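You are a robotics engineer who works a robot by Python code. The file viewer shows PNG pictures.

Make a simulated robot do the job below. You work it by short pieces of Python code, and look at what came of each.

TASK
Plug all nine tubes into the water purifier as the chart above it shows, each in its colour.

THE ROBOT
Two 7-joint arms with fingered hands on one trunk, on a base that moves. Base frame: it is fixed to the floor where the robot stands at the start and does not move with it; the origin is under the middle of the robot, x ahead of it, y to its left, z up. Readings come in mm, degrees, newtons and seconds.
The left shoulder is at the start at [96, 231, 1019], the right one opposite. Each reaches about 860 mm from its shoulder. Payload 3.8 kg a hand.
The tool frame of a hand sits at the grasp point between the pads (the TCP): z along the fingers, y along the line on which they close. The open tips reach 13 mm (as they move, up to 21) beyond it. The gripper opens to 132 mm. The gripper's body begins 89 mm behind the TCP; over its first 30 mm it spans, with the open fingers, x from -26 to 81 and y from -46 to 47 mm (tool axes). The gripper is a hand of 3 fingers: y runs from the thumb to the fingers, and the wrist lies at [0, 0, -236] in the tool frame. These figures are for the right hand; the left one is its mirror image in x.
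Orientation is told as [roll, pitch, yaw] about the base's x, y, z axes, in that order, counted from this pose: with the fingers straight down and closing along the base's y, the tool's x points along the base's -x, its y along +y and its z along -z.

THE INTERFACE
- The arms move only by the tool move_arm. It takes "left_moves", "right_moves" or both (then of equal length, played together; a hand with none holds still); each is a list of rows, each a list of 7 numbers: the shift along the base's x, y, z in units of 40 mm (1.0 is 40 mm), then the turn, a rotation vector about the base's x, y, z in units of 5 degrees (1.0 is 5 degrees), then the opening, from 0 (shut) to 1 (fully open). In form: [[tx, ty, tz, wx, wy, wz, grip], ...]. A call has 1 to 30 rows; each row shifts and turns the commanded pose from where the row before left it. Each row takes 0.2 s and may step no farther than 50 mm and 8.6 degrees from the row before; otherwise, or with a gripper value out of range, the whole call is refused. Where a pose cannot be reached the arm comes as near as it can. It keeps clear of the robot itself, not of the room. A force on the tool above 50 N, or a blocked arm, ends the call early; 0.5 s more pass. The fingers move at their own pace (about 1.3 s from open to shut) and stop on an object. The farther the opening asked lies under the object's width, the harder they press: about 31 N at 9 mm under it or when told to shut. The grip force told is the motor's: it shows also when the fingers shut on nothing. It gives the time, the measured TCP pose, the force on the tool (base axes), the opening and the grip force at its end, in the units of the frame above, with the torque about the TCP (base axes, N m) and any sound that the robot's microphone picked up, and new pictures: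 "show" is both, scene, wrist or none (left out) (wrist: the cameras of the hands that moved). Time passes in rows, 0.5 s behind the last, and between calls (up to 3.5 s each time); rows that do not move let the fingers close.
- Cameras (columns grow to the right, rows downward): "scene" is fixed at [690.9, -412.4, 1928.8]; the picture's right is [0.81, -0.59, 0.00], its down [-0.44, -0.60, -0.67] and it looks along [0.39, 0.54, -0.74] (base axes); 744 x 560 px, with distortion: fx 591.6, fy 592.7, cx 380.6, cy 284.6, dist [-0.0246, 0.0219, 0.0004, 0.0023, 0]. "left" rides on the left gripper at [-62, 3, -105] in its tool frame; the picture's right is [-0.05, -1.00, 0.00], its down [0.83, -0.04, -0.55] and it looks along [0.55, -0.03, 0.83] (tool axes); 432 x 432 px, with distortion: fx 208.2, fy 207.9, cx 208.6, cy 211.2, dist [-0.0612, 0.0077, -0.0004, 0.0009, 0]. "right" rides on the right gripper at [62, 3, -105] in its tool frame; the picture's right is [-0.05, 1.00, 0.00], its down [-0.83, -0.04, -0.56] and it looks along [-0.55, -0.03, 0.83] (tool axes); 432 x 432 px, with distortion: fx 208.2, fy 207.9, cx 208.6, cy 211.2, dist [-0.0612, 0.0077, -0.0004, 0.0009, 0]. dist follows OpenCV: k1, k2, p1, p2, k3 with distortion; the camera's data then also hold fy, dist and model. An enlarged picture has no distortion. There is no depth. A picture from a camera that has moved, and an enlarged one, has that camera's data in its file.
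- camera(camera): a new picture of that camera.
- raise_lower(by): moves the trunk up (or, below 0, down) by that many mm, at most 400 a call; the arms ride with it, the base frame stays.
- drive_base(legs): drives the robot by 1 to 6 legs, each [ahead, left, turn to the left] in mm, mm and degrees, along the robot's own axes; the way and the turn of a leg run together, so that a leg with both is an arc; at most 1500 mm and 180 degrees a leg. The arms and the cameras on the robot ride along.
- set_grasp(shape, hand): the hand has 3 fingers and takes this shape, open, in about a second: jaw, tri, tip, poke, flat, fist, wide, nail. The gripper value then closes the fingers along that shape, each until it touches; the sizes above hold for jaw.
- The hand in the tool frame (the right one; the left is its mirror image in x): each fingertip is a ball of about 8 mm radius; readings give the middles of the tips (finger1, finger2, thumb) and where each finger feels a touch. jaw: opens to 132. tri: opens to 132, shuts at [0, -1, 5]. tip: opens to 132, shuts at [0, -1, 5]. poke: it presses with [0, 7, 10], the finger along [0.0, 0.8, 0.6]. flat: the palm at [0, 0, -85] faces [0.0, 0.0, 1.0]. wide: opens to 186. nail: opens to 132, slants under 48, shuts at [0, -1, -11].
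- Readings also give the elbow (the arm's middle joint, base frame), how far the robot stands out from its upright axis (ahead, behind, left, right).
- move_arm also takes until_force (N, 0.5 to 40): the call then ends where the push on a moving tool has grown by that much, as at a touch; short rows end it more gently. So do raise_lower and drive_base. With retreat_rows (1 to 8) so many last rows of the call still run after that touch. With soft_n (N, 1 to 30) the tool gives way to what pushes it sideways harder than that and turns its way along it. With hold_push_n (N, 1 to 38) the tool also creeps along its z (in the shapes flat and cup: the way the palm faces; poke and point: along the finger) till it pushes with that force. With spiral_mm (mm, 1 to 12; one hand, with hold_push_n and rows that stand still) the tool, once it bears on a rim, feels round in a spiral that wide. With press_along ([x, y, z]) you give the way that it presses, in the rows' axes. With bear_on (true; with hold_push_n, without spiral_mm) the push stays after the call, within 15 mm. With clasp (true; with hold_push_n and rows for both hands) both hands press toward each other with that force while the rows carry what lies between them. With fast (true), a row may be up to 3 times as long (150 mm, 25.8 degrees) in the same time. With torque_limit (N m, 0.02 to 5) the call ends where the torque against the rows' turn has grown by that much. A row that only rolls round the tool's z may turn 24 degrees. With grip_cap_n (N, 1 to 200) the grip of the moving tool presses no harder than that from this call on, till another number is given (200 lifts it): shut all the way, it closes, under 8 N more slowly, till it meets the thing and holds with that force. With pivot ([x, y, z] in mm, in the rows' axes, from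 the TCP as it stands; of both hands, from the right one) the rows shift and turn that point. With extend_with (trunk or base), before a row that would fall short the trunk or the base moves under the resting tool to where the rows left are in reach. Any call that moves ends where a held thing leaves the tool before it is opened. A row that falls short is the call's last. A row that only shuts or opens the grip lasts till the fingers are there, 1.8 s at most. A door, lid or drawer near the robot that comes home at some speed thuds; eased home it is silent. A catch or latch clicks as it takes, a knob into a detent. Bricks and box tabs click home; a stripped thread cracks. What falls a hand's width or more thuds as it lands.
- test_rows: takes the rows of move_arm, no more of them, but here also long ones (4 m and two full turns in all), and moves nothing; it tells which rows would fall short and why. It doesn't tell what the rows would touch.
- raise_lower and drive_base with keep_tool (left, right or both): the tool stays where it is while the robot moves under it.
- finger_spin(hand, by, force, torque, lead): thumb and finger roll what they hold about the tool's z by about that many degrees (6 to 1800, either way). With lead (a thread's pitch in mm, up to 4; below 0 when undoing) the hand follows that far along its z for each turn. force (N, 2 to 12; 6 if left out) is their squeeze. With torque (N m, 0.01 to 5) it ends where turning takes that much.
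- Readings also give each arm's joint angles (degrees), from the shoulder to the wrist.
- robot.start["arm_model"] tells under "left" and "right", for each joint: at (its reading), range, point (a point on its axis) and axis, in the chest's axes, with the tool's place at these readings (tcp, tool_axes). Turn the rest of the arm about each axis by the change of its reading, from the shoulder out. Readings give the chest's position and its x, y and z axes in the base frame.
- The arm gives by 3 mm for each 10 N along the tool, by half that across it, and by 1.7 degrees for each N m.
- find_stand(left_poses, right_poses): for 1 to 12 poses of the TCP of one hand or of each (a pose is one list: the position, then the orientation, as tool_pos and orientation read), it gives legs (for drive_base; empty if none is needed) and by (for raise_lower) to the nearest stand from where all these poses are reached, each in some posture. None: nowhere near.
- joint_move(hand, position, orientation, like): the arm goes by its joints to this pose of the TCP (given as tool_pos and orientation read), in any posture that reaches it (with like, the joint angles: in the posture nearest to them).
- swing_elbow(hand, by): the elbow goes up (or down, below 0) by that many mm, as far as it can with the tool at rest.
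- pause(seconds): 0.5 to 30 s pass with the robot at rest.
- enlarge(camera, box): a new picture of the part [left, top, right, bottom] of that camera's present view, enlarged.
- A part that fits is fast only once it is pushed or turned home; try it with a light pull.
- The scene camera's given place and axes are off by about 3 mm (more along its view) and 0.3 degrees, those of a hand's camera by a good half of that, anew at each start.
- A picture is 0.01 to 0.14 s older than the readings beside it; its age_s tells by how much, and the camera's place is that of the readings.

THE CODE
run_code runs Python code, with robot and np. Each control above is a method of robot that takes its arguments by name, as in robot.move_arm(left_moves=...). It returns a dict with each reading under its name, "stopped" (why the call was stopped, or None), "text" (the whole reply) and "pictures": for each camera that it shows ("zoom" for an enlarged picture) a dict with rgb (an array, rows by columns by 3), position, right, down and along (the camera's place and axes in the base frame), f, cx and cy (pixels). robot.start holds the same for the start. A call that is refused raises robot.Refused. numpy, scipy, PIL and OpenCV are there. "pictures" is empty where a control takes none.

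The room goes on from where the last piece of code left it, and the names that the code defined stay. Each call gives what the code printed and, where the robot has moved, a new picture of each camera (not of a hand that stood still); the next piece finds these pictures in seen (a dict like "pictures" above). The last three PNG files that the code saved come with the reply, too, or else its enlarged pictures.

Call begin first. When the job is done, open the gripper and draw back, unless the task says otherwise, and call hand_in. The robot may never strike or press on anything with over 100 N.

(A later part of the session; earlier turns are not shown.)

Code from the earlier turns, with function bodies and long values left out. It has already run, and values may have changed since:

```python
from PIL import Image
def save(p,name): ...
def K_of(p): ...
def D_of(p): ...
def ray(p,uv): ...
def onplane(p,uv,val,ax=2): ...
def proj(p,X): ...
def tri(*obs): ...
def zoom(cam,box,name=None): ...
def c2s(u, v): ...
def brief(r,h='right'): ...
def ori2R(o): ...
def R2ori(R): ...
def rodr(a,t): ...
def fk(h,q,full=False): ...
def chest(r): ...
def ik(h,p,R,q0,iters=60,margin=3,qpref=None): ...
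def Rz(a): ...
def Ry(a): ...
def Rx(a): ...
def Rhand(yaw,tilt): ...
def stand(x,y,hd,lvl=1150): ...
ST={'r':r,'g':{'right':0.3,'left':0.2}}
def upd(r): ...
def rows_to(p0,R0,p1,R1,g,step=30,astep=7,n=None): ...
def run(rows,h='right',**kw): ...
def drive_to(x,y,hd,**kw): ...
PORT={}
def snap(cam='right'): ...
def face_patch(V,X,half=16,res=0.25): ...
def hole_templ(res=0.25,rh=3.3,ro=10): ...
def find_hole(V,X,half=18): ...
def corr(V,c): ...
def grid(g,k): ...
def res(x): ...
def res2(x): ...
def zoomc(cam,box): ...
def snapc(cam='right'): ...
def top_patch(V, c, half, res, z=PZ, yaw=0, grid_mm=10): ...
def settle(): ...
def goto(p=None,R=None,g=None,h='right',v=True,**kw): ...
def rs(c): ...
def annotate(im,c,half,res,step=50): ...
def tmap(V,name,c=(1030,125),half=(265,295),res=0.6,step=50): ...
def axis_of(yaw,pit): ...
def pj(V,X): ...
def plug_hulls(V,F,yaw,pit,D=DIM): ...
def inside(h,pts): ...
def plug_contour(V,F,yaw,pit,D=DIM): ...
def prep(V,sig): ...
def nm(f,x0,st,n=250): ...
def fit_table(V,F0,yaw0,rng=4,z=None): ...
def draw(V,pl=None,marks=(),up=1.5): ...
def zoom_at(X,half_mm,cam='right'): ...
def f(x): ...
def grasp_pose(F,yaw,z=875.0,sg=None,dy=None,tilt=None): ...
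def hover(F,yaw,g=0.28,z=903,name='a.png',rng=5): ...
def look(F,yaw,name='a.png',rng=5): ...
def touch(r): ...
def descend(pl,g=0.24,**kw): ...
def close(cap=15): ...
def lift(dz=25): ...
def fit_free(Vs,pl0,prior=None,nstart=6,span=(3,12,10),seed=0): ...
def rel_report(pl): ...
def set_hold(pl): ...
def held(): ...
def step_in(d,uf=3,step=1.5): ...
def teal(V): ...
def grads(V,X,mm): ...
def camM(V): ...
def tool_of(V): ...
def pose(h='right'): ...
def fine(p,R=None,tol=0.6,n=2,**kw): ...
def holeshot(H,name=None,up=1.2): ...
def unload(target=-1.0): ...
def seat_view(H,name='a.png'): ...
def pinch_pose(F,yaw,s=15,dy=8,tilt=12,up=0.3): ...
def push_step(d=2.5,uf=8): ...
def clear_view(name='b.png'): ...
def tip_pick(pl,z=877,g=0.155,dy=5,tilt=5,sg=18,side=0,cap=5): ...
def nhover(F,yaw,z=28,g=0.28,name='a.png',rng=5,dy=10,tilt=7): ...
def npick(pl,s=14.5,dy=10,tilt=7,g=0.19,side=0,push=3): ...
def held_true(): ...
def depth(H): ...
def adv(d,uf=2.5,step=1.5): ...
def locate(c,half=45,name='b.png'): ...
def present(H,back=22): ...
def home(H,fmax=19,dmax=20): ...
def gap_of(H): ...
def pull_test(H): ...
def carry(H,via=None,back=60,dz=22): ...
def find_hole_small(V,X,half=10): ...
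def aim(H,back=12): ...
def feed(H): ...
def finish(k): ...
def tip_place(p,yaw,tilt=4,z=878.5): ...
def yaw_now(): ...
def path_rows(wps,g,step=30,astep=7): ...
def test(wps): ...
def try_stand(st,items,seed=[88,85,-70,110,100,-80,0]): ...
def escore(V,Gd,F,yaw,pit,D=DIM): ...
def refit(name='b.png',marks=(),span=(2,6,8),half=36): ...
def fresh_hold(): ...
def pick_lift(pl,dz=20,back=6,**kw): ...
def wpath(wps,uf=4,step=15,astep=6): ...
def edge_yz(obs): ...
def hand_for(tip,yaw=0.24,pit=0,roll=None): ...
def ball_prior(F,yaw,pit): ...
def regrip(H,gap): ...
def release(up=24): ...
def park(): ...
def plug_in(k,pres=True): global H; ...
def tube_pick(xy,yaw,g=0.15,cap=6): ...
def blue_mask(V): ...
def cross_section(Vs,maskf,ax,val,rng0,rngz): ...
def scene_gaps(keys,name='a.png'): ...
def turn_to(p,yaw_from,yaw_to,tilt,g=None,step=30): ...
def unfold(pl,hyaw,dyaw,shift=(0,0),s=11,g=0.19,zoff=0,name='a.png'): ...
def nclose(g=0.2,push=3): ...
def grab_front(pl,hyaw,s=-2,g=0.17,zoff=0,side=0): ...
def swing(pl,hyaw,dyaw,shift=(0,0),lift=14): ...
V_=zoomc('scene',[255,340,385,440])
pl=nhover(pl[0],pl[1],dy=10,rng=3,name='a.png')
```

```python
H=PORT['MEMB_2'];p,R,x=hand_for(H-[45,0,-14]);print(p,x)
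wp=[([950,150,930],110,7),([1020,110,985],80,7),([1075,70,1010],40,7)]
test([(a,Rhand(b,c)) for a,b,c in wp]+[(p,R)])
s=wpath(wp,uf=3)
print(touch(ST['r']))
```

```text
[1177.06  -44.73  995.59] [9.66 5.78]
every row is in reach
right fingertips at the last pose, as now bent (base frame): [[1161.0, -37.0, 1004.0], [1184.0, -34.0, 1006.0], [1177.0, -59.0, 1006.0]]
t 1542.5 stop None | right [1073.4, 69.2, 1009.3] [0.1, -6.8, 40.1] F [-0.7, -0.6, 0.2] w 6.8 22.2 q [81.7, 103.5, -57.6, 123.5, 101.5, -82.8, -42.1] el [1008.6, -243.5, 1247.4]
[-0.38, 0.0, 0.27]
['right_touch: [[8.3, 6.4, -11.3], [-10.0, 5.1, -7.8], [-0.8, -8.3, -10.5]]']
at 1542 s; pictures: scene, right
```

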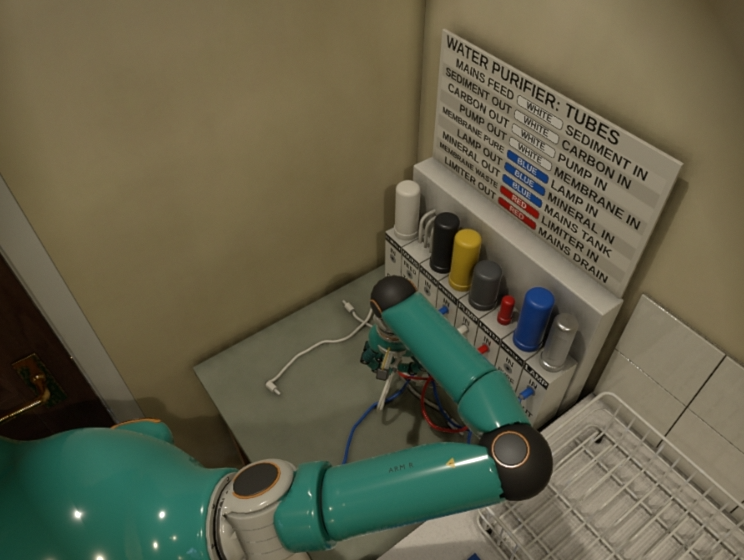

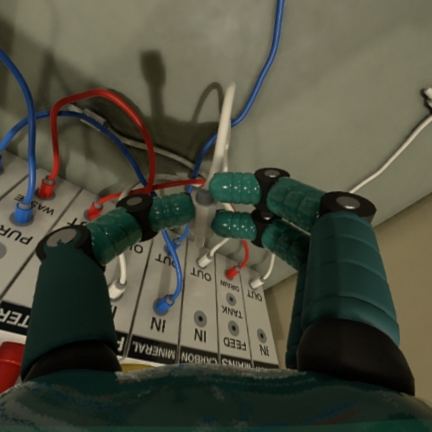

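```python
s=wpath([([1130,0,1012],20,6),(p,x[0],x[1])],uf=2.5)
g=refit('b.png',span=(1.5,4,5))
```

```text
t 1549.7 stop None | right [1177.0, -45.8, 994.0] [0.0, -6.0, 9.8] F [-0.6, -0.2, -0.1] w 6.8 22.1 q [72.7, 114.6, -62.9, 106.9, 104.1, -76.6, -40.8] el [973.0, -284.1, 1270.0]
[-0.08, 0.47, 0.11]
held [1195.36  -45.8  1005.01] yaw 1.1 pitch -0.2 score 0.238 rel yaw -8.6 moved [-0.   -0.03 -0.05]
   rear s 30.5 left 8.7 up -0.7  r 8.7
   front s 7.3 left 12.0 up 1.8  r 12.1
   thumb s 15.9 left -12.3 up 1.7  r 12.4
at 1550 s; pictures: scene, right, b.png
```

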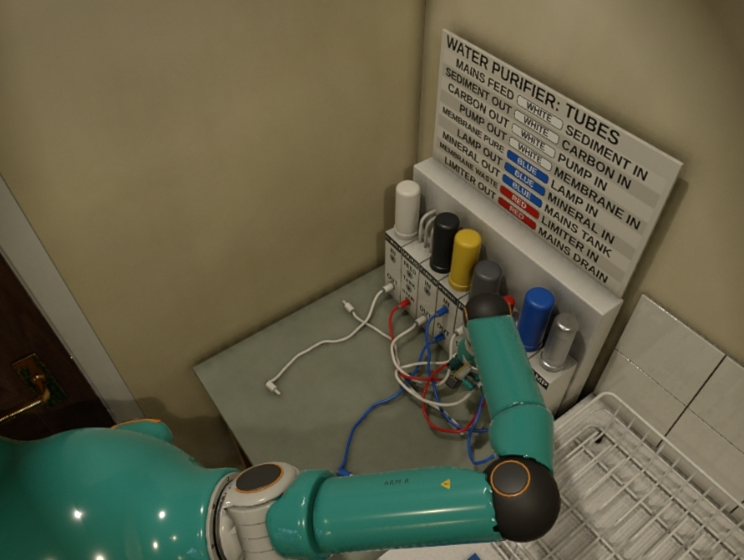

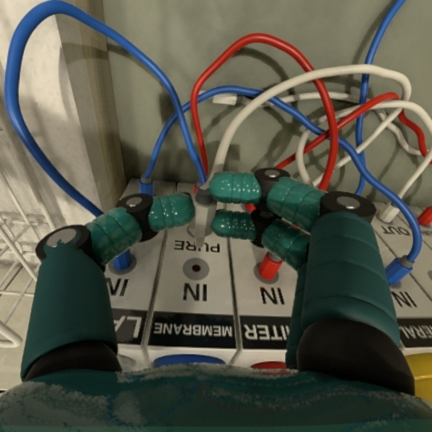

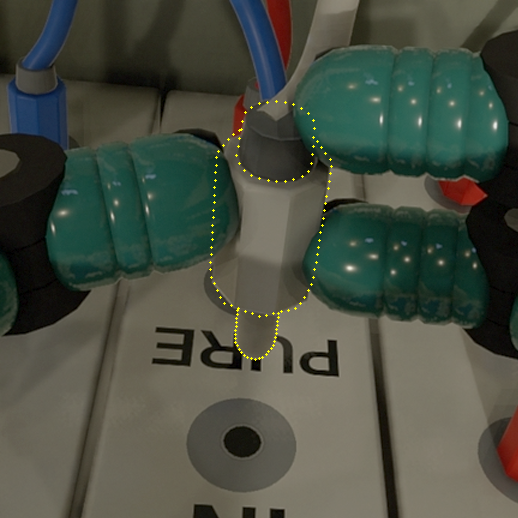

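```python
plug_in('MEMB_2')
```

```text
t 1551.3 stop None | right [1197.6, -45.1, 981.1] [0.0, -6.1, 9.3] F [-0.2, 0.9, 1.4] w 6.8 22.3 q [71.7, 111.5, -63.5, 102.3, 103.0, -75.9, -42.5] el [980.8, -275.9, 1260.5]
held [1213.9   -46.01  991.06] yaw -0.1 pitch -1.1 score 0.224 rel yaw -9.4 moved [-0.08 -0.27 -0.32]
   rear s 30.5 left 8.5 up -0.9  r 8.6
   front s 7.4 left 12.1 up 2.0  r 12.3
   thumb s 15.7 left -12.2 up 1.8  r 12.4
hand [1212.74  -44.85  981.64] yaw,tilt [9.64 7.04] hole seen off [ 0.   -0.75  0.25] 0.88 rest [-1.66 -0.25 -0.32]
 free [8 0 0] depth -4.4 F [-0.18, -0.09, 0.02] Tz 0.02 w 6.8 []
 stop [6 0 0] depth 2.2 F [-0.06, -0.84, 0.45] Tz 0.0 w 6.4 []
 free [ 0.  -0.6  0.3] depth 2.2 F [-0.09, -0.61, -0.05] Tz -0.03 w 6.4 []
 free [3 0 0] depth 3.0 F [-3.19, -0.11, 0.35] Tz -0.02 w 6.4 []
 free [3 0 0] depth 6.9 F [-3.28, -0.89, -0.35] Tz -0.02 w 6.8 []
 free [2.5 0.  0. ] depth 8.5 F [-5.03, -1.19, -0.31] Tz -0.01 w 6.8 []
 free [2.5 0.  0. ] depth 9.0 F [-7.12, -1.01, 0.08] Tz -0.01 w 6.7 []
 free [2.5 0.  0. ] depth 11.0 F [-10.66, -1.22, -0.23] Tz -0.02 w 6.7 []
 free [2.5 0.  0. ] depth 13.5 F [-9.45, -1.04, 0.38] Tz -0.04 w 6.7 ['heard: snap']
 free [2 0 0] depth 14.2 F [-9.84, -0.32, 0.01] Tz 0.0 w 6.7 []
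unloaded [-1.1, -0.14, -0.04]
 stop [-3  0  0] depth 14.6 F [0.72, -0.03, 0.34] Tz -0.02 w 6.6 []
gap -0.4 (score 0.21, ring 0.23)
DONE ['MIN_0', 'SED_0', 'MAINS_0', 'PUMP_0', 'CARB_0', 'LIM_0', 'PUMP_2', 'LAMP_0', 'MEMB_0', 'MEMB_1', 'LIM_2', 'LAMP_2', 'MIN_2', 'MEMB_2']
at 1578 s; pictures: scene, right, a.png, b.png
```

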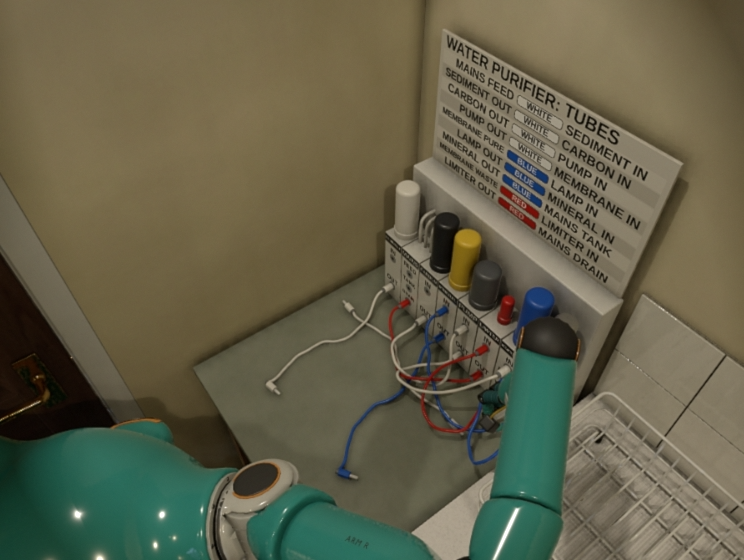

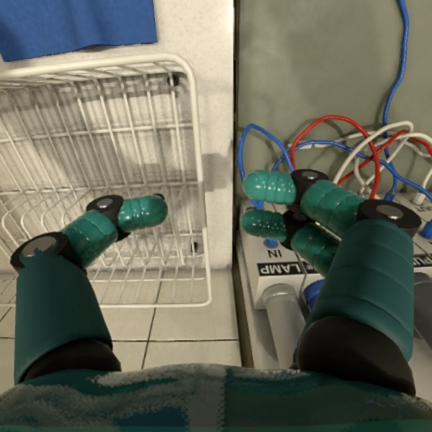

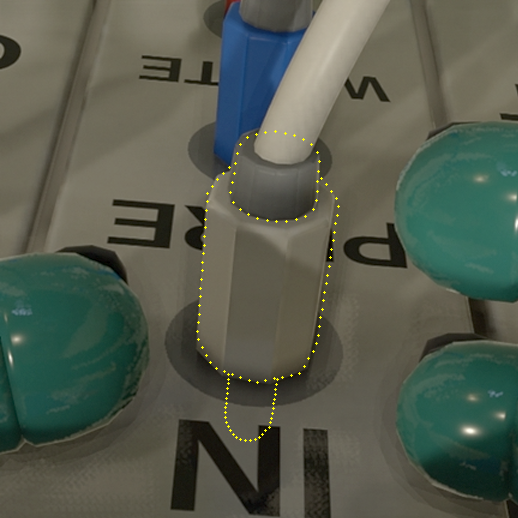

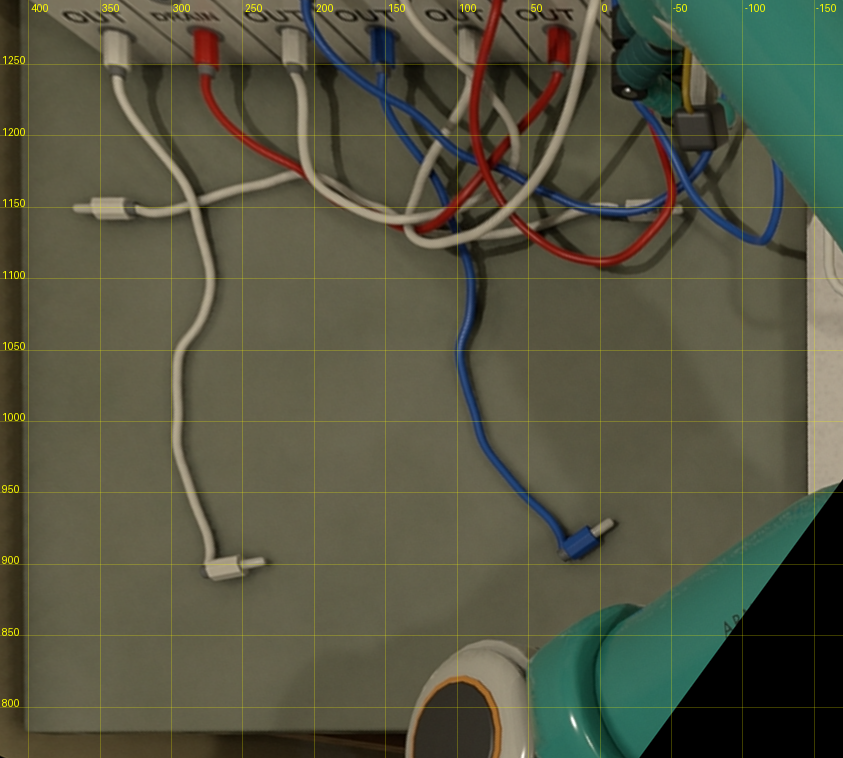

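```python
test([([1000,0,1050],Rhand(25,3)),([960,60,910],Rhand(38,1.5)),([960,60,858],Rhand(38,1.5)),([960,90,925],Rhand(10,1.5)),([960,140,925],Rhand(-20,1.5)),([985,125,860],Rhand(-20,1.5))])
goto([1000,0,1050],Rhand(25,3),g=0.28,step=40,v=False)
goto([960,60,915],Rhand(38,1.5),step=25)
locate([950,50],65,'b.png')
```

```text
every row is in reach
right fingertips at the last pose, as now bent (base frame): [[981.0, 158.0, 870.0], [1003.0, 149.0, 870.0], [972.0, 100.0, 871.0]]
t 1581.8 stop None | right [961.3, 57.7, 916.1] [-0.2, -1.4, 38.5] F [0.3, 0.0, -0.3] w 38.2 0.1 q [69.5, 97.3, -57.6, 142.6, 90.4, -77.8, -18.0] el [1029.8, -229.6, 1214.3]
at 1582 s; pictures: scene, right, b.png
```

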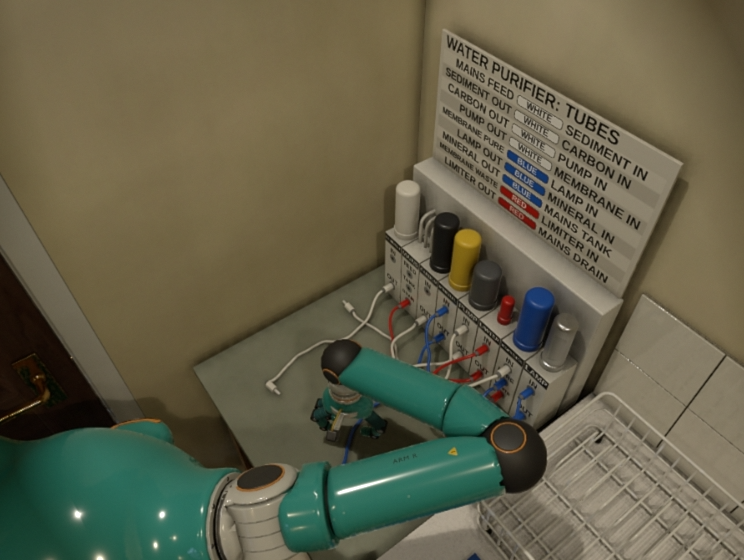

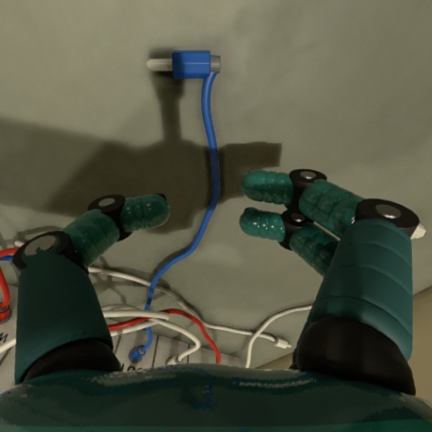

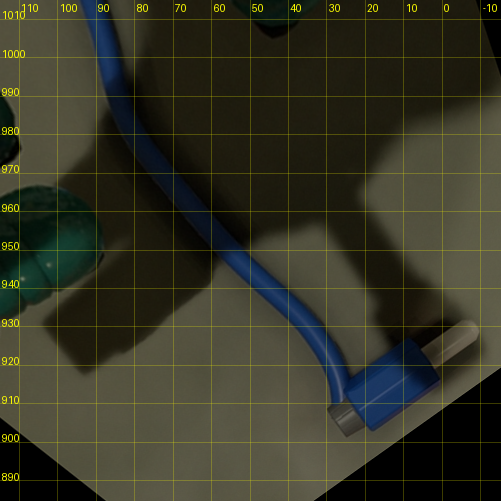

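```python
goto([950,54,885],Rhand(47,1.5),g=0.17,step=10,v=False)
tube_pick([950,54.5],47,g=0.15,cap=8)
s=wpath([([952,60,885],45,1.5),([955,80,915],30,1.5),([952,120,915],0,1.5),([947,152,915],-25,1.5)],uf=2.5,step=8)
V_=zoomc('scene',[255,340,385,440]);Image.fromarray((255*(V_['rgb']/255.)**0.75).astype(np.uint8)).save('a.png')
```

```text
down [949.96  55.9  857.59] ['right_touch: [[13.7, 14.7, -2.8], -, -]']
w 0.0 8.1 [[11.2, 4.5, -9.7], [-11.3, 3.7, -10.0], [-0.1, -11.9, -11.4]] ['right_touch: [[12.0, 4.3, -3.1], -, [4.3, -7.5, -3.8]]']
t 1597.9 stop None | right [945.9, 151.0, 914.2] [0.1, -1.6, -24.6] F [1.0, -0.1, -0.5] w 0.0 7.9 q [67.4, 68.6, -46.5, 131.1, 84.6, -99.2, 54.6] el [1062.3, -116.6, 1113.1]
[0.21, -0.08, 0.05]
at 1598 s; pictures: scene, right, a.png
```

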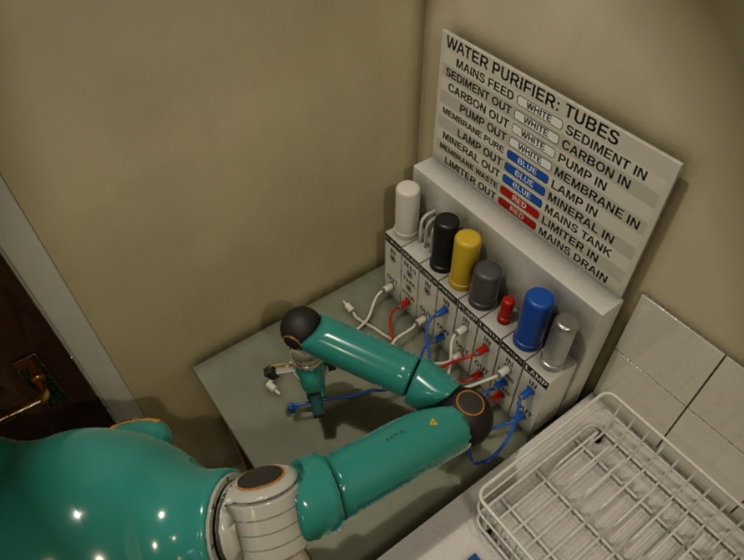

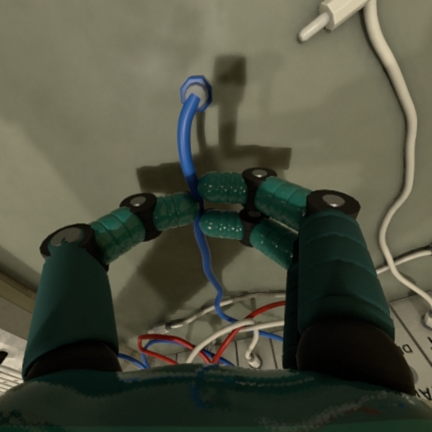

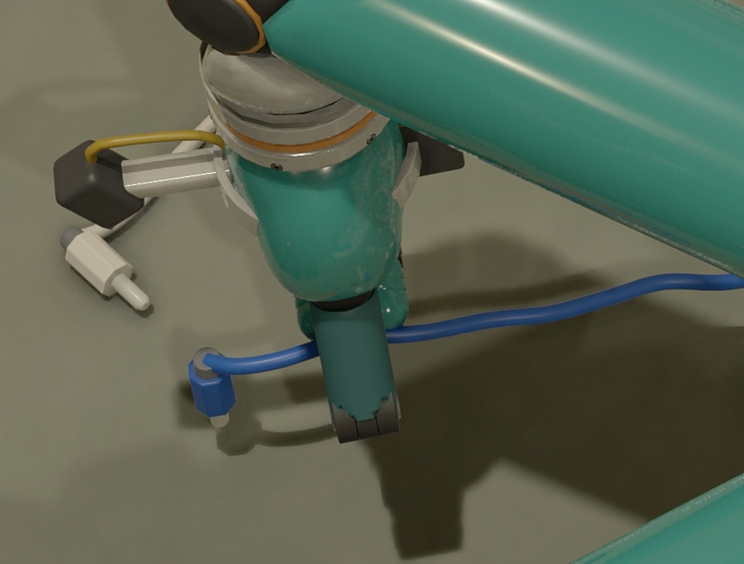

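```python
s=wpath([([942,168,905],-28,1.5),([942,166,896],-28,1.5),([948,155,891],-28,1.5),([954,143,882],-28,1.5),([958,134,868],-28,1.5),([958,132,860],-28,1.5)],uf=3,step=5)
run([[0,0,0,0,0,0,0.15]]*3);settle();goto(pose()[0]+[0,0,45],step=8,v=False)
locate([905,160],70,'b.png')
```

```text
t 1603.0 stop None | right [955.7, 132.8, 859.4] [0.0, -1.3, -28.2] F [-0.4, 0.6, -0.2] w 0.0 8.3 q [59.1, 70.7, -49.1, 130.8, 76.7, -92.8, 54.0] el [1056.3, -145.6, 1093.6]
[-0.12, 0.2, 0.01]
at 1607 s; pictures: scene, right, b.png
```

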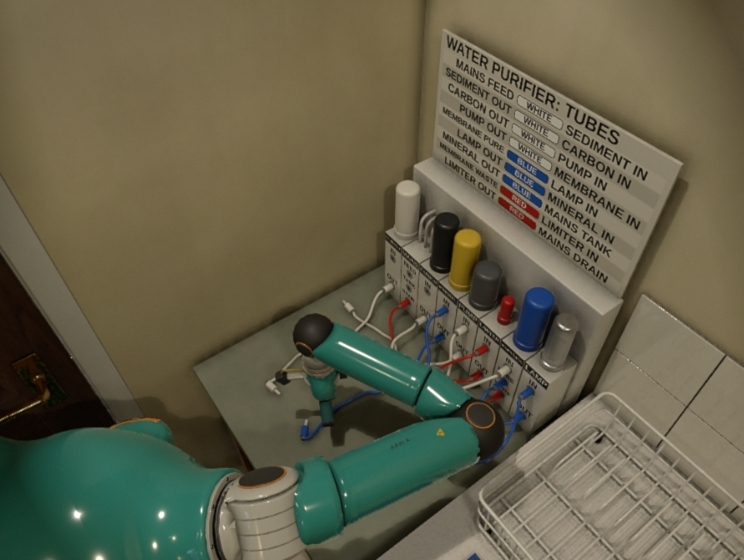

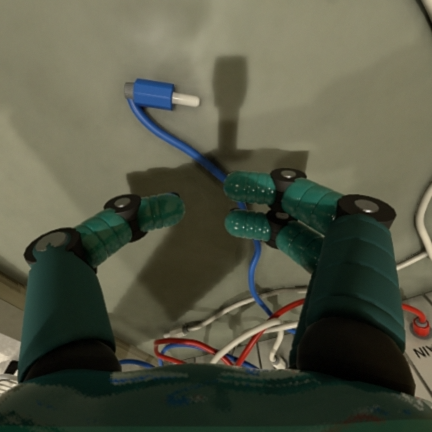

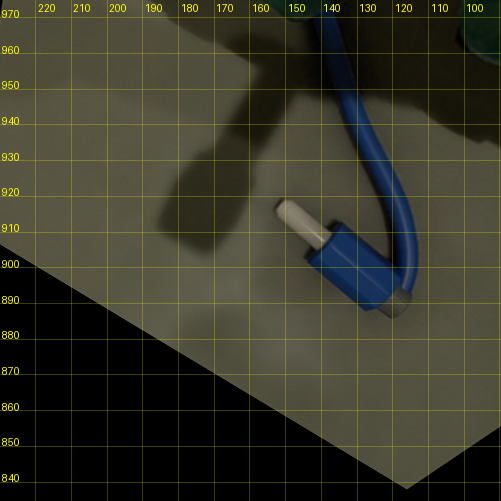

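```python
goto([952,135,885],Rhand(18,1.5),g=0.17,step=10,v=False)
tube_pick([952,135],18,g=0.15,cap=8)
s=wpath([([953,138,885],18,1.5),([954,150,918],14,1.5),([950,172,916],10,1.5)],uf=2.5,step=8)
V_=zoomc('scene',[255,340,385,440]);Image.fromarray((255*(V_['rgb']/255.)**0.75).astype(np.uint8)).save('a.png')
```

```text
down [949.11 135.64 859.04] ['right_touch: [[15.9, 13.4, -2.9], -, -]']
w 0.0 7.9 [[11.7, 5.3, -10.3], [-12.2, 4.3, -10.0], [0.3, -10.5, -11.1]] ['right_touch: [[12.0, 6.4, -1.7], -, [4.9, -5.9, -2.4]]']
t 1621.3 stop None | right [949.8, 171.4, 914.4] [-0.1, -1.5, 10.2] F [1.2, -1.4, -0.7] w 0.0 8.4 q [70.3, 66.8, -48.8, 127.9, 84.2, -98.1, 19.1] el [1063.9, -101.1, 1115.5]
[1.18, -0.3, -0.51]
at 1621 s; pictures: scene, right, a.png
```

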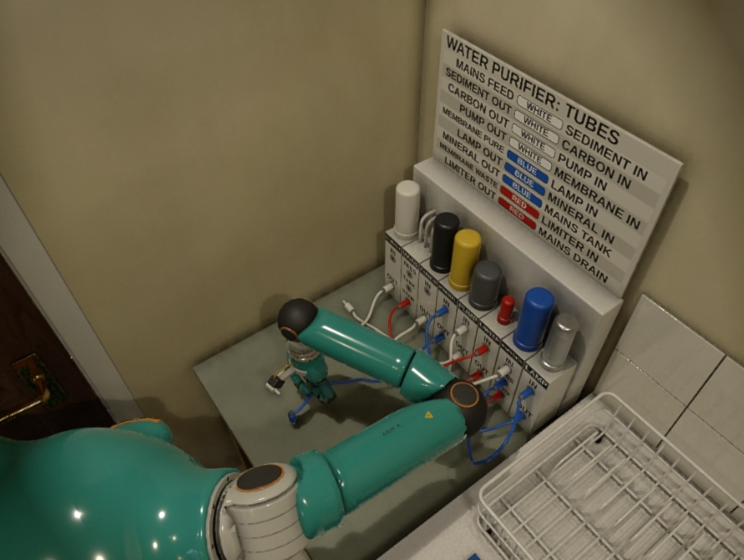

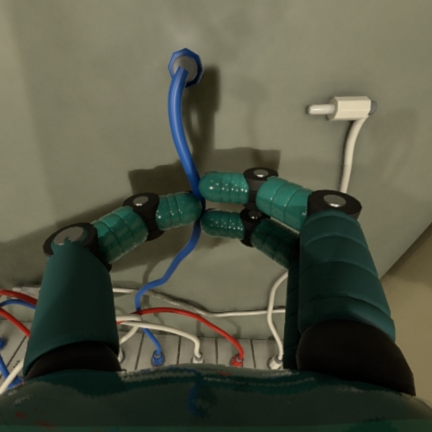

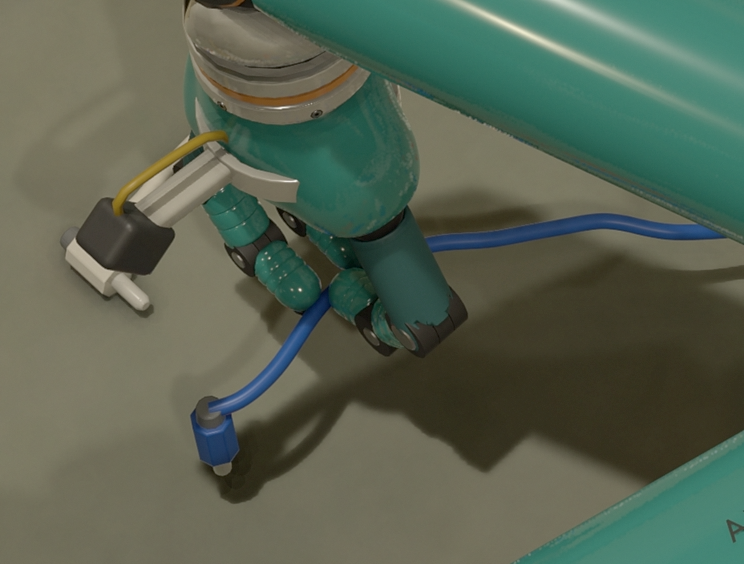

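```python
s=wpath([([947,174,906],4,1.5),([947,172,898],4,1.5),([948,162,892],7,1.5),([949,151,882],10,1.5),([950,142,868],13,1.5),([950,140,859],14,1.5)],uf=3,step=5)
Image.fromarray(robot.camera(camera='right')['pictures']['right']['rgb']).save('a.png')
run([[0,0,0,0,0,0,0.15]]*3);settle();goto(pose()[0]+[0,0,45],step=8,v=False)
locate([905,140],60,'b.png')
```

```text
t 1625.7 stop None | right [946.0, 140.0, 858.7] [-0.1, -1.6, 14.1] F [1.0, 0.3, 1.3] w 0.0 8.4 q [61.6, 69.8, -52.0, 131.8, 75.9, -91.7, 14.6] el [1057.5, -137.0, 1096.4]
[0.43, 0.44, 0.88]
at 1630 s; pictures: scene, right, a.png, b.png
```

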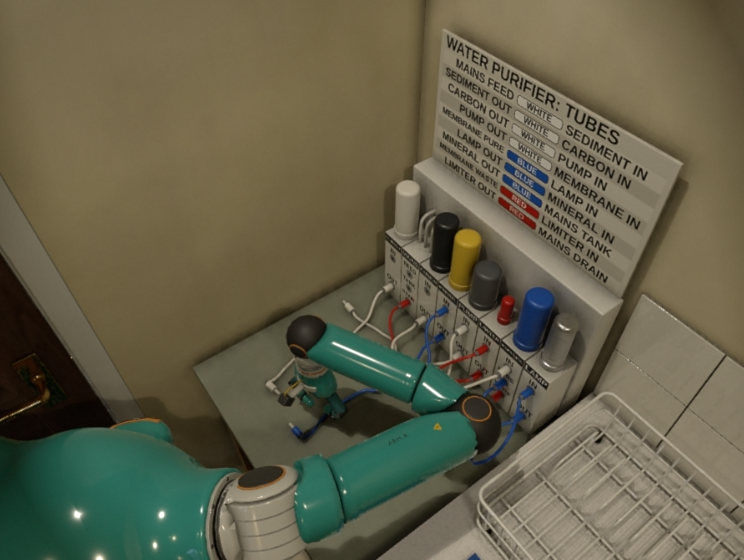

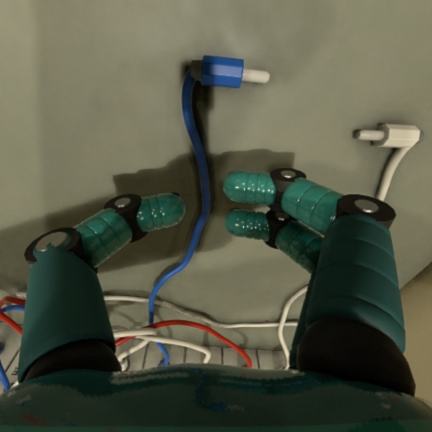

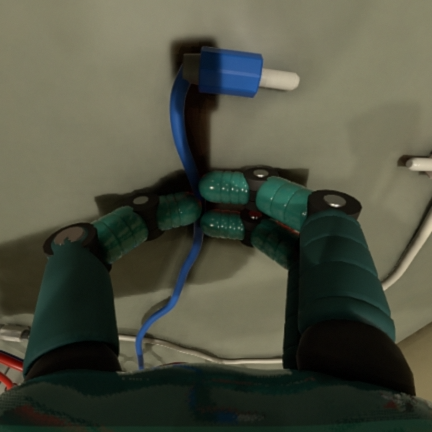

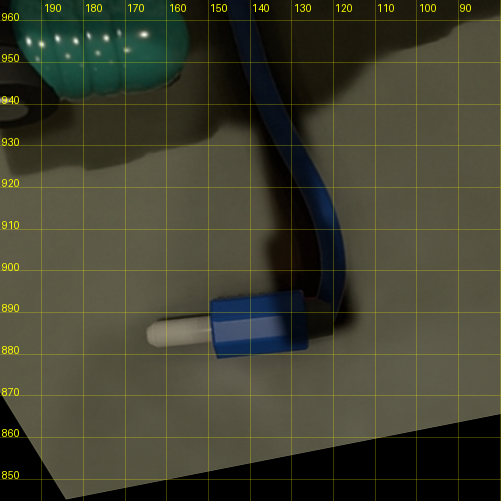

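```python
turn_to([890,132,900],14,105,7,g=0.28)
pl=look([886,149],95,None,rng=4)
pl=nhover(pl[0],pl[1],dy=12,rng=3,name='a.png')
g=pick_lift(pl,dy=12,s=13,g=0.19,back=0)
```

```text
plug [887.   151.49 867.3 ] 95.5 score 0.328
t 1634.5 stop None | right [886.9, 130.3, 882.1] [-0.1, -6.9, 107.8] F [-0.1, -0.3, 0.1] w 35.1 0.0 q [52.0, 66.0, -38.1, 143.6, 75.9, -96.1, -71.6] el [1044.5, -147.6, 1055.7]
plug [884.6  150.48 867.3 ] 96.1 score 0.315
plug [885.97 151.98 867.3 ] 96.4 score 0.302
down z 860.4 (want 857.4) [0.06, -0.24, 3.36] ['right_touch: [[16.6, 14.9, -3.2], -, -]']
w 6.7 14.8 [[11.5, 11.3, -12.0], [-11.6, 10.2, -11.1], [-0.6, -14.4, -12.2]] ['right_touch: [[10.3, 5.9, -11.0], [-10.8, 5.4, -8.2], [-1.0, -8.0, -10.5]]']
held [886.61 149.45 888.76] yaw 99.6 pitch -0.4 score 0.217 rel yaw -8.6 moved [ 2.65 -2.    1.44]
   rear s 29.5 left 10.1 up -0.2  r 10.1
   front s 6.6 left 12.5 up 1.9  r 12.6
   thumb s 13.8 left -13.5 up 1.6  r 13.6
at 1645 s; pictures: scene, right, a.png, b.png
```

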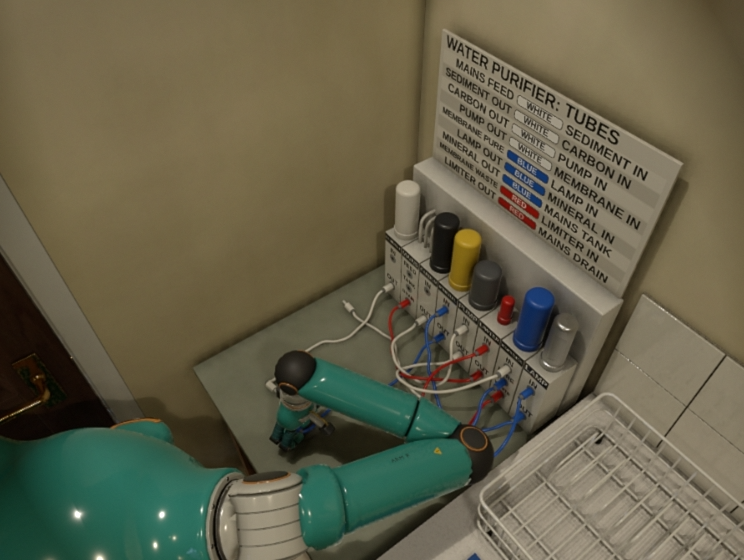

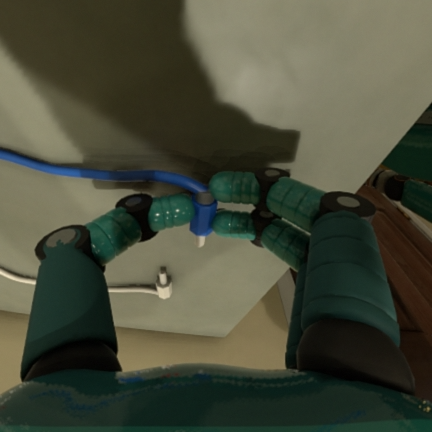

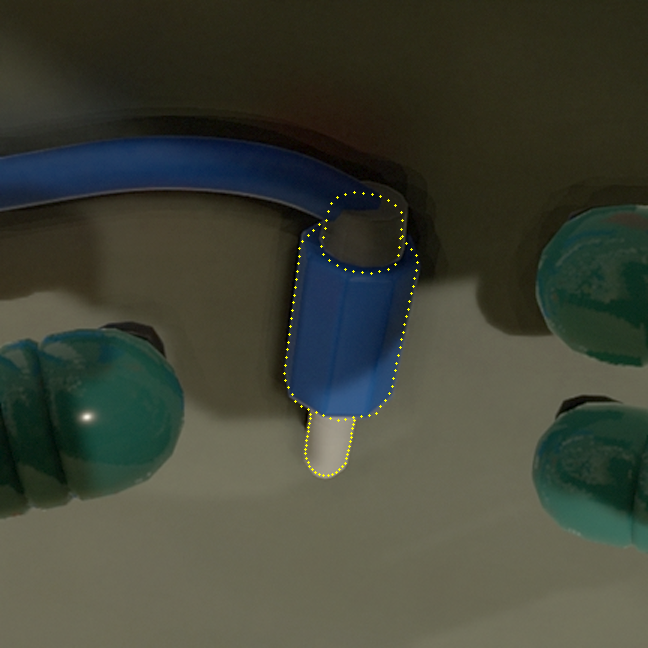

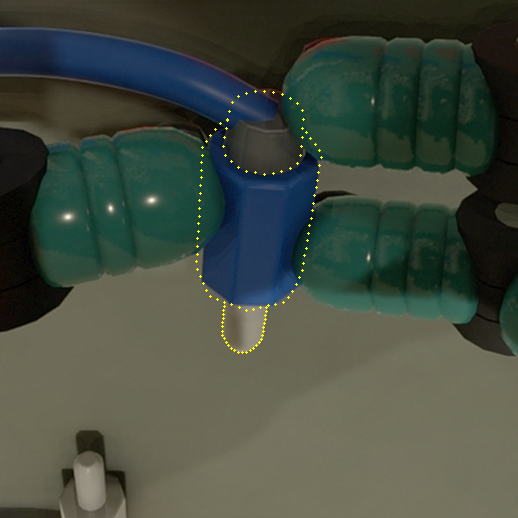

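```python
s=wpath([([925,160,915],100,7)],uf=3)
r=upd(robot.swing_elbow(hand='right',by=80));r=settle();brief(r)
H=PORT['MAINS_1'];p,R,x=hand_for(H-[48,0,-14]);print(p,x)
wp=[([1000,195,965],70,7),([1090,235,985],30,7)]
test([(a,Rhand(b,c)) for a,b,c in wp]+[(p,R),hand_for(H+[16,0,0])[:2]])
s=wpath(wp,uf=3)
print(touch(ST['r']))
```

```text
t 1648.1 stop None | right [925.3, 160.6, 914.4] [0.0, -7.1, 100.6] F [0.7, -0.1, -0.5] w 6.6 14.9 q [58.1, 66.1, -35.3, 135.5, 81.6, -98.2, -69.9] el [1053.3, -132.7, 1074.5]
[-0.2, 0.03, 0.1]
t 1649.8 stop None | right [925.3, 160.4, 914.4] [0.0, -7.2, 100.6] F [-0.3, 0.0, 0.0] w 6.4 15.2 q [74.6, 76.5, -57.0, 136.3, 85.7, -82.4, -68.1] el [1063.8, -133.6, 1153.9]
[1174.06  255.56  949.91] [8.81 7.25]
every row is in reach
right fingertips at the last pose, as now bent (base frame): [[1222.0, 264.0, 944.0], [1246.0, 266.0, 947.0], [1238.0, 241.0, 947.0]]
t 1658.6 stop None | right [1088.9, 232.6, 984.5] [0.0, -6.8, 30.2] F [0.2, 0.1, -0.9] w 6.3 15.9 q [88.1, 69.3, -58.5, 100.0, 87.6, -94.0, -24.6] el [1064.7, -78.6, 1182.0]
[-0.24, 0.42, 0.09]
['right_touch: [[9.1, 7.0, -9.5], [-11.3, 4.6, -9.1], [-0.9, -8.7, -10.0]]']
at 1659 s; pictures: scene, right
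```

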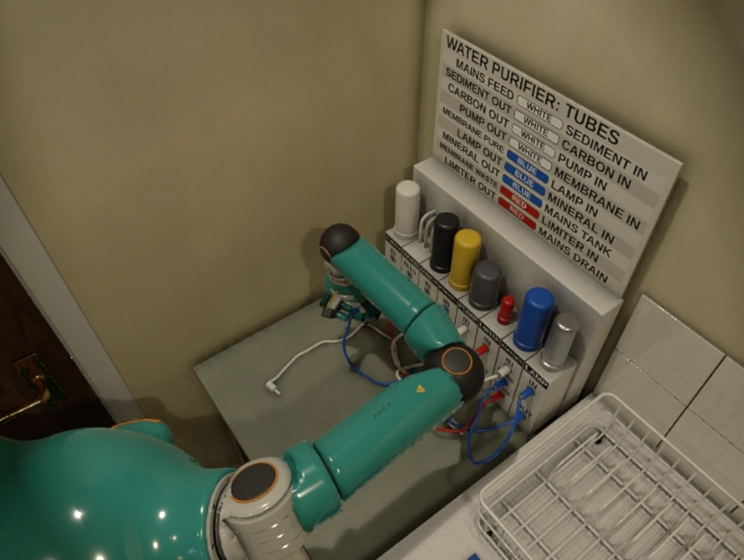

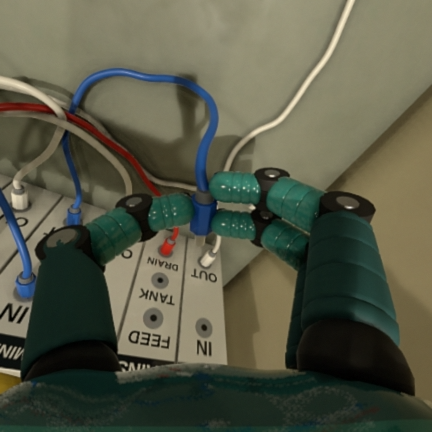

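```python
s=wpath([(p,x[0],x[1])],uf=2.5)
if not s: plug_in('MAINS_1')
```

```text
t 1663.3 stop None | right [1175.0, 256.2, 949.6] [0.1, -7.4, 8.6] F [-0.6, 0.1, 0.7] w 6.3 15.6 q [88.2, 61.2, -61.1, 76.9, 81.2, -92.2, -19.0] el [1065.0, -35.2, 1158.2]
[-0.08, 0.07, 0.07]
t 1664.8 stop None | right [1200.2, 256.9, 935.6] [0.1, -7.4, 8.6] F [-0.5, 0.3, -0.5] w 6.3 15.5 q [87.8, 59.2, -61.5, 69.9, 80.1, -90.3, -24.2] el [1063.7, -26.8, 1155.2]
held [1215.43  256.    946.69] yaw 0.2 pitch -0.9 score 0.219 rel yaw -8.5 moved [-0.03  0.07 -0.33]
   rear s 29.4 left 10.1 up -0.3  r 10.1
   front s 6.6 left 12.4 up 2.1  r 12.6
   thumb s 13.8 left -13.5 up 1.7  r 13.6
hand [1211.84  254.74  934.87] yaw,tilt [8.73 8.27] hole seen off [ 0.   -0.25 -0.25] 0.88 rest [0.   0.7  0.33]
 free [8 0 0] depth -4.1 F [0.07, 0.1, -0.34] Tz 0.01 w 6.3 []
 free [6 0 0] depth 2.2 F [-0.63, 0.0, 0.84] Tz 0.05 w 6.1 []
 free [3 0 0] depth 3.7 F [-4.14, -0.07, 1.01] Tz 0.0 w 6.0 []
 free [ 0.  -0.   0.7] depth 3.8 F [-3.84, -0.37, 0.13] Tz 0.0 w 6.0 []
 free [3 0 0] depth 5.5 F [-4.06, -0.26, 0.28] Tz -0.03 w 6.1 []
 free [3 0 0] depth 8.9 F [-5.18, -0.28, 0.24] Tz -0.07 w 6.1 []
 free [2.5 0.  0. ] depth 9.1 F [-8.83, -0.38, 0.36] Tz -0.05 w 6.1 []
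 free [2.5 0.  0. ] depth 10.5 F [-12.55, -2.25, 2.29] Tz -0.11 w 6.1 []
 free [2.5 0.  0. ] depth 13.5 F [-8.97, -1.37, 1.74] Tz -0.06 w 6.1 []
 free [2.5 0.  0. ] depth 15.4 F [-12.36, -3.09, 2.11] Tz -0.08 w 6.2 ['heard: snap']
 free [2 0 0] depth 15.7 F [-15.89, -3.25, 1.87] Tz -0.1 w 6.2 []
unloaded [-0.32, -0.02, 2.38]
 stop [-3  0  0] depth 13.3 F [1.31, -0.05, 2.62] Tz 0.04 w 6.6 []
gap 1.8 (score 0.19, ring 0.74)
DONE ['MIN_0', 'SED_0', 'MAINS_0', 'PUMP_0', 'CARB_0', 'LIM_0', 'PUMP_2', 'LAMP_0', 'MEMB_0', 'MEMB_1', 'LIM_2', 'LAMP_2', 'MIN_2', 'MEMB_2', 'MAINS_1']
at 1698 s; pictures: scene, right, a.png, b.png
```

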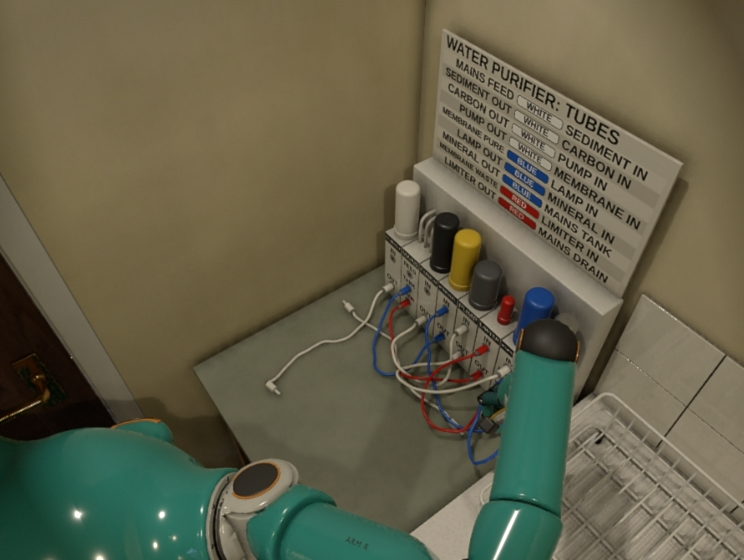

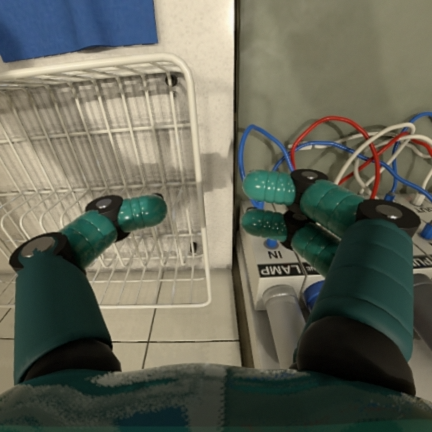

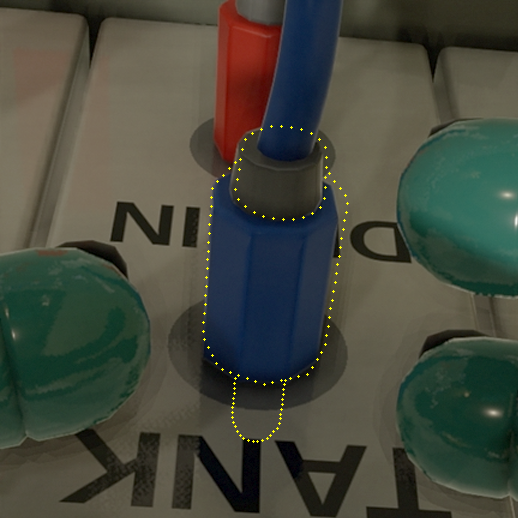

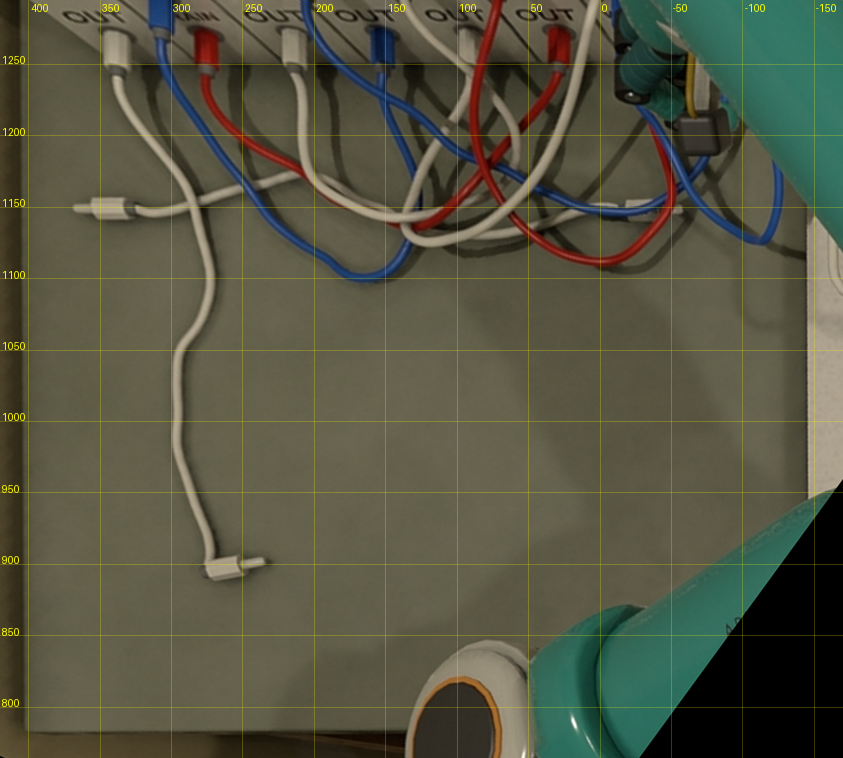

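```python
goto([1050,50,1060],Rhand(30,3),g=0.28,step=40,v=False)
turn_to([900,255,930],30,98,1.5,g=0.28)
goto([899,258,900],Rhand(98,1.5),step=10)
pl=look([899,251],-82,'a.png',rng=6)
```

```text
t 1704.4 stop None | right [899.2, 256.3, 900.9] [0.1, -1.5, 97.9] F [-0.4, -0.2, 0.1] w 38.0 0.0 q [84.7, 53.6, -64.5, 118.2, 83.7, -91.3, -60.9] el [1052.5, -1.9, 1126.5]
plug [899.38 251.17 867.3 ] -79.2 score 0.476
at 1704 s; pictures: scene, right, a.png
```

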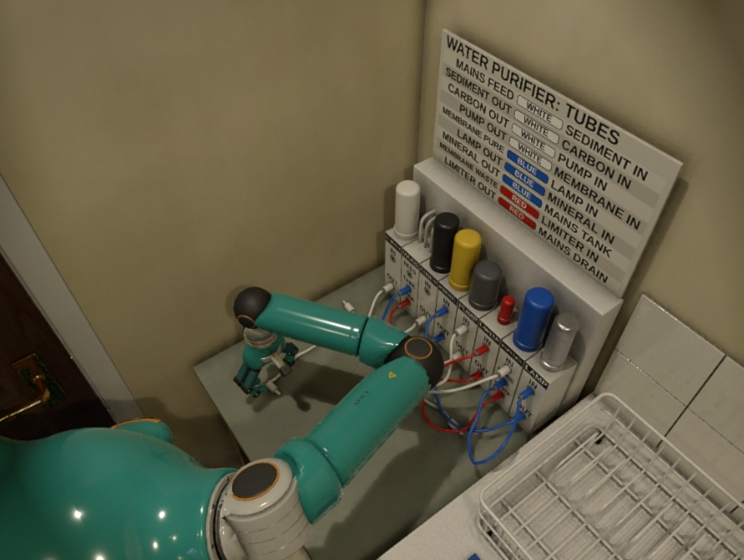

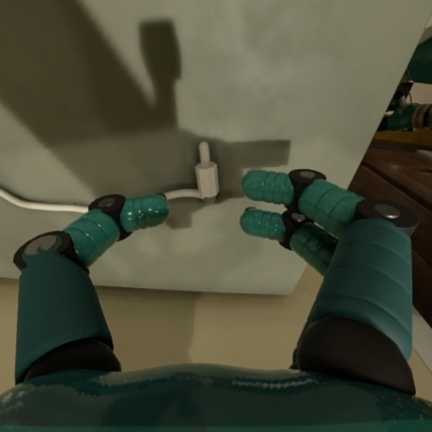

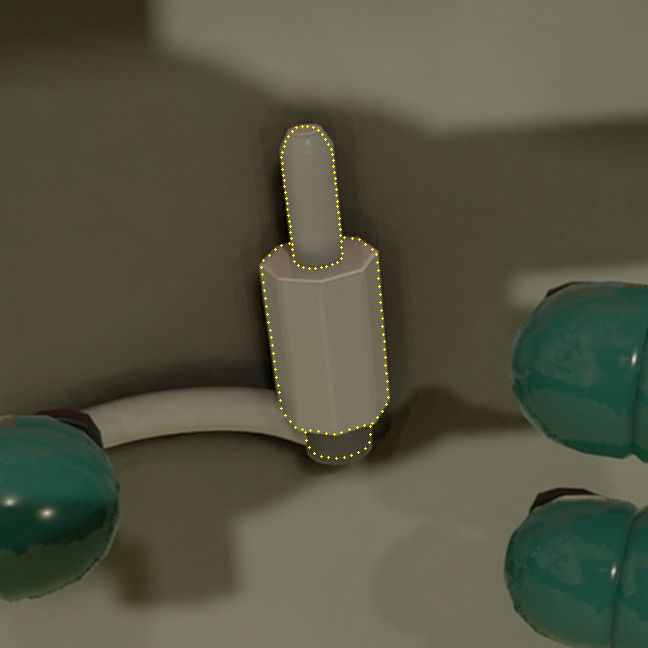

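```python
pl2=grab_front(pl,97,s=10,g=0.19)
if pl2 is not None and ST['r']['right_gripper_width']>3:
    Fy=swing(pl2,97,-135,shift=(0,0),lift=9);print(Fy,touch(ST['r']))
    r=run([[0,0,-2/40,0,0,0,0]]*5,until_force=2.0);settle()
    run([[0,0,0,0,0,0,0.2]]*2);settle();goto(pose()[0]+[0,0,35],step=6,v=False)
    pl=look(Fy[0],Fy[1],'a.png',rng=6)
```

```text
plug [899.64 250.71 867.3 ] -79.3 score 0.509
down z 858.8 ['right_touch: [[15.6, 15.4, -3.1], -, -]']
w 11.2 ['right_touch: [[8.9, 6.1, -10.1], [-11.5, 6.3, -10.2], [0.0, -8.0, -11.2]]']
None [1.1, 0.1, -1.0]
(array([874.32, 289.35, 867.3 ]), np.float64(-214.26789306600614)) ['right_touch: [[9.5, 6.1, -10.8], [-10.9, 5.5, -10.5], [0.6, -8.9, -11.5]]']
plug [872.58 289.71 867.3 ] -219.3 score 0.514
at 1726 s; pictures: scene, right, a.png
```

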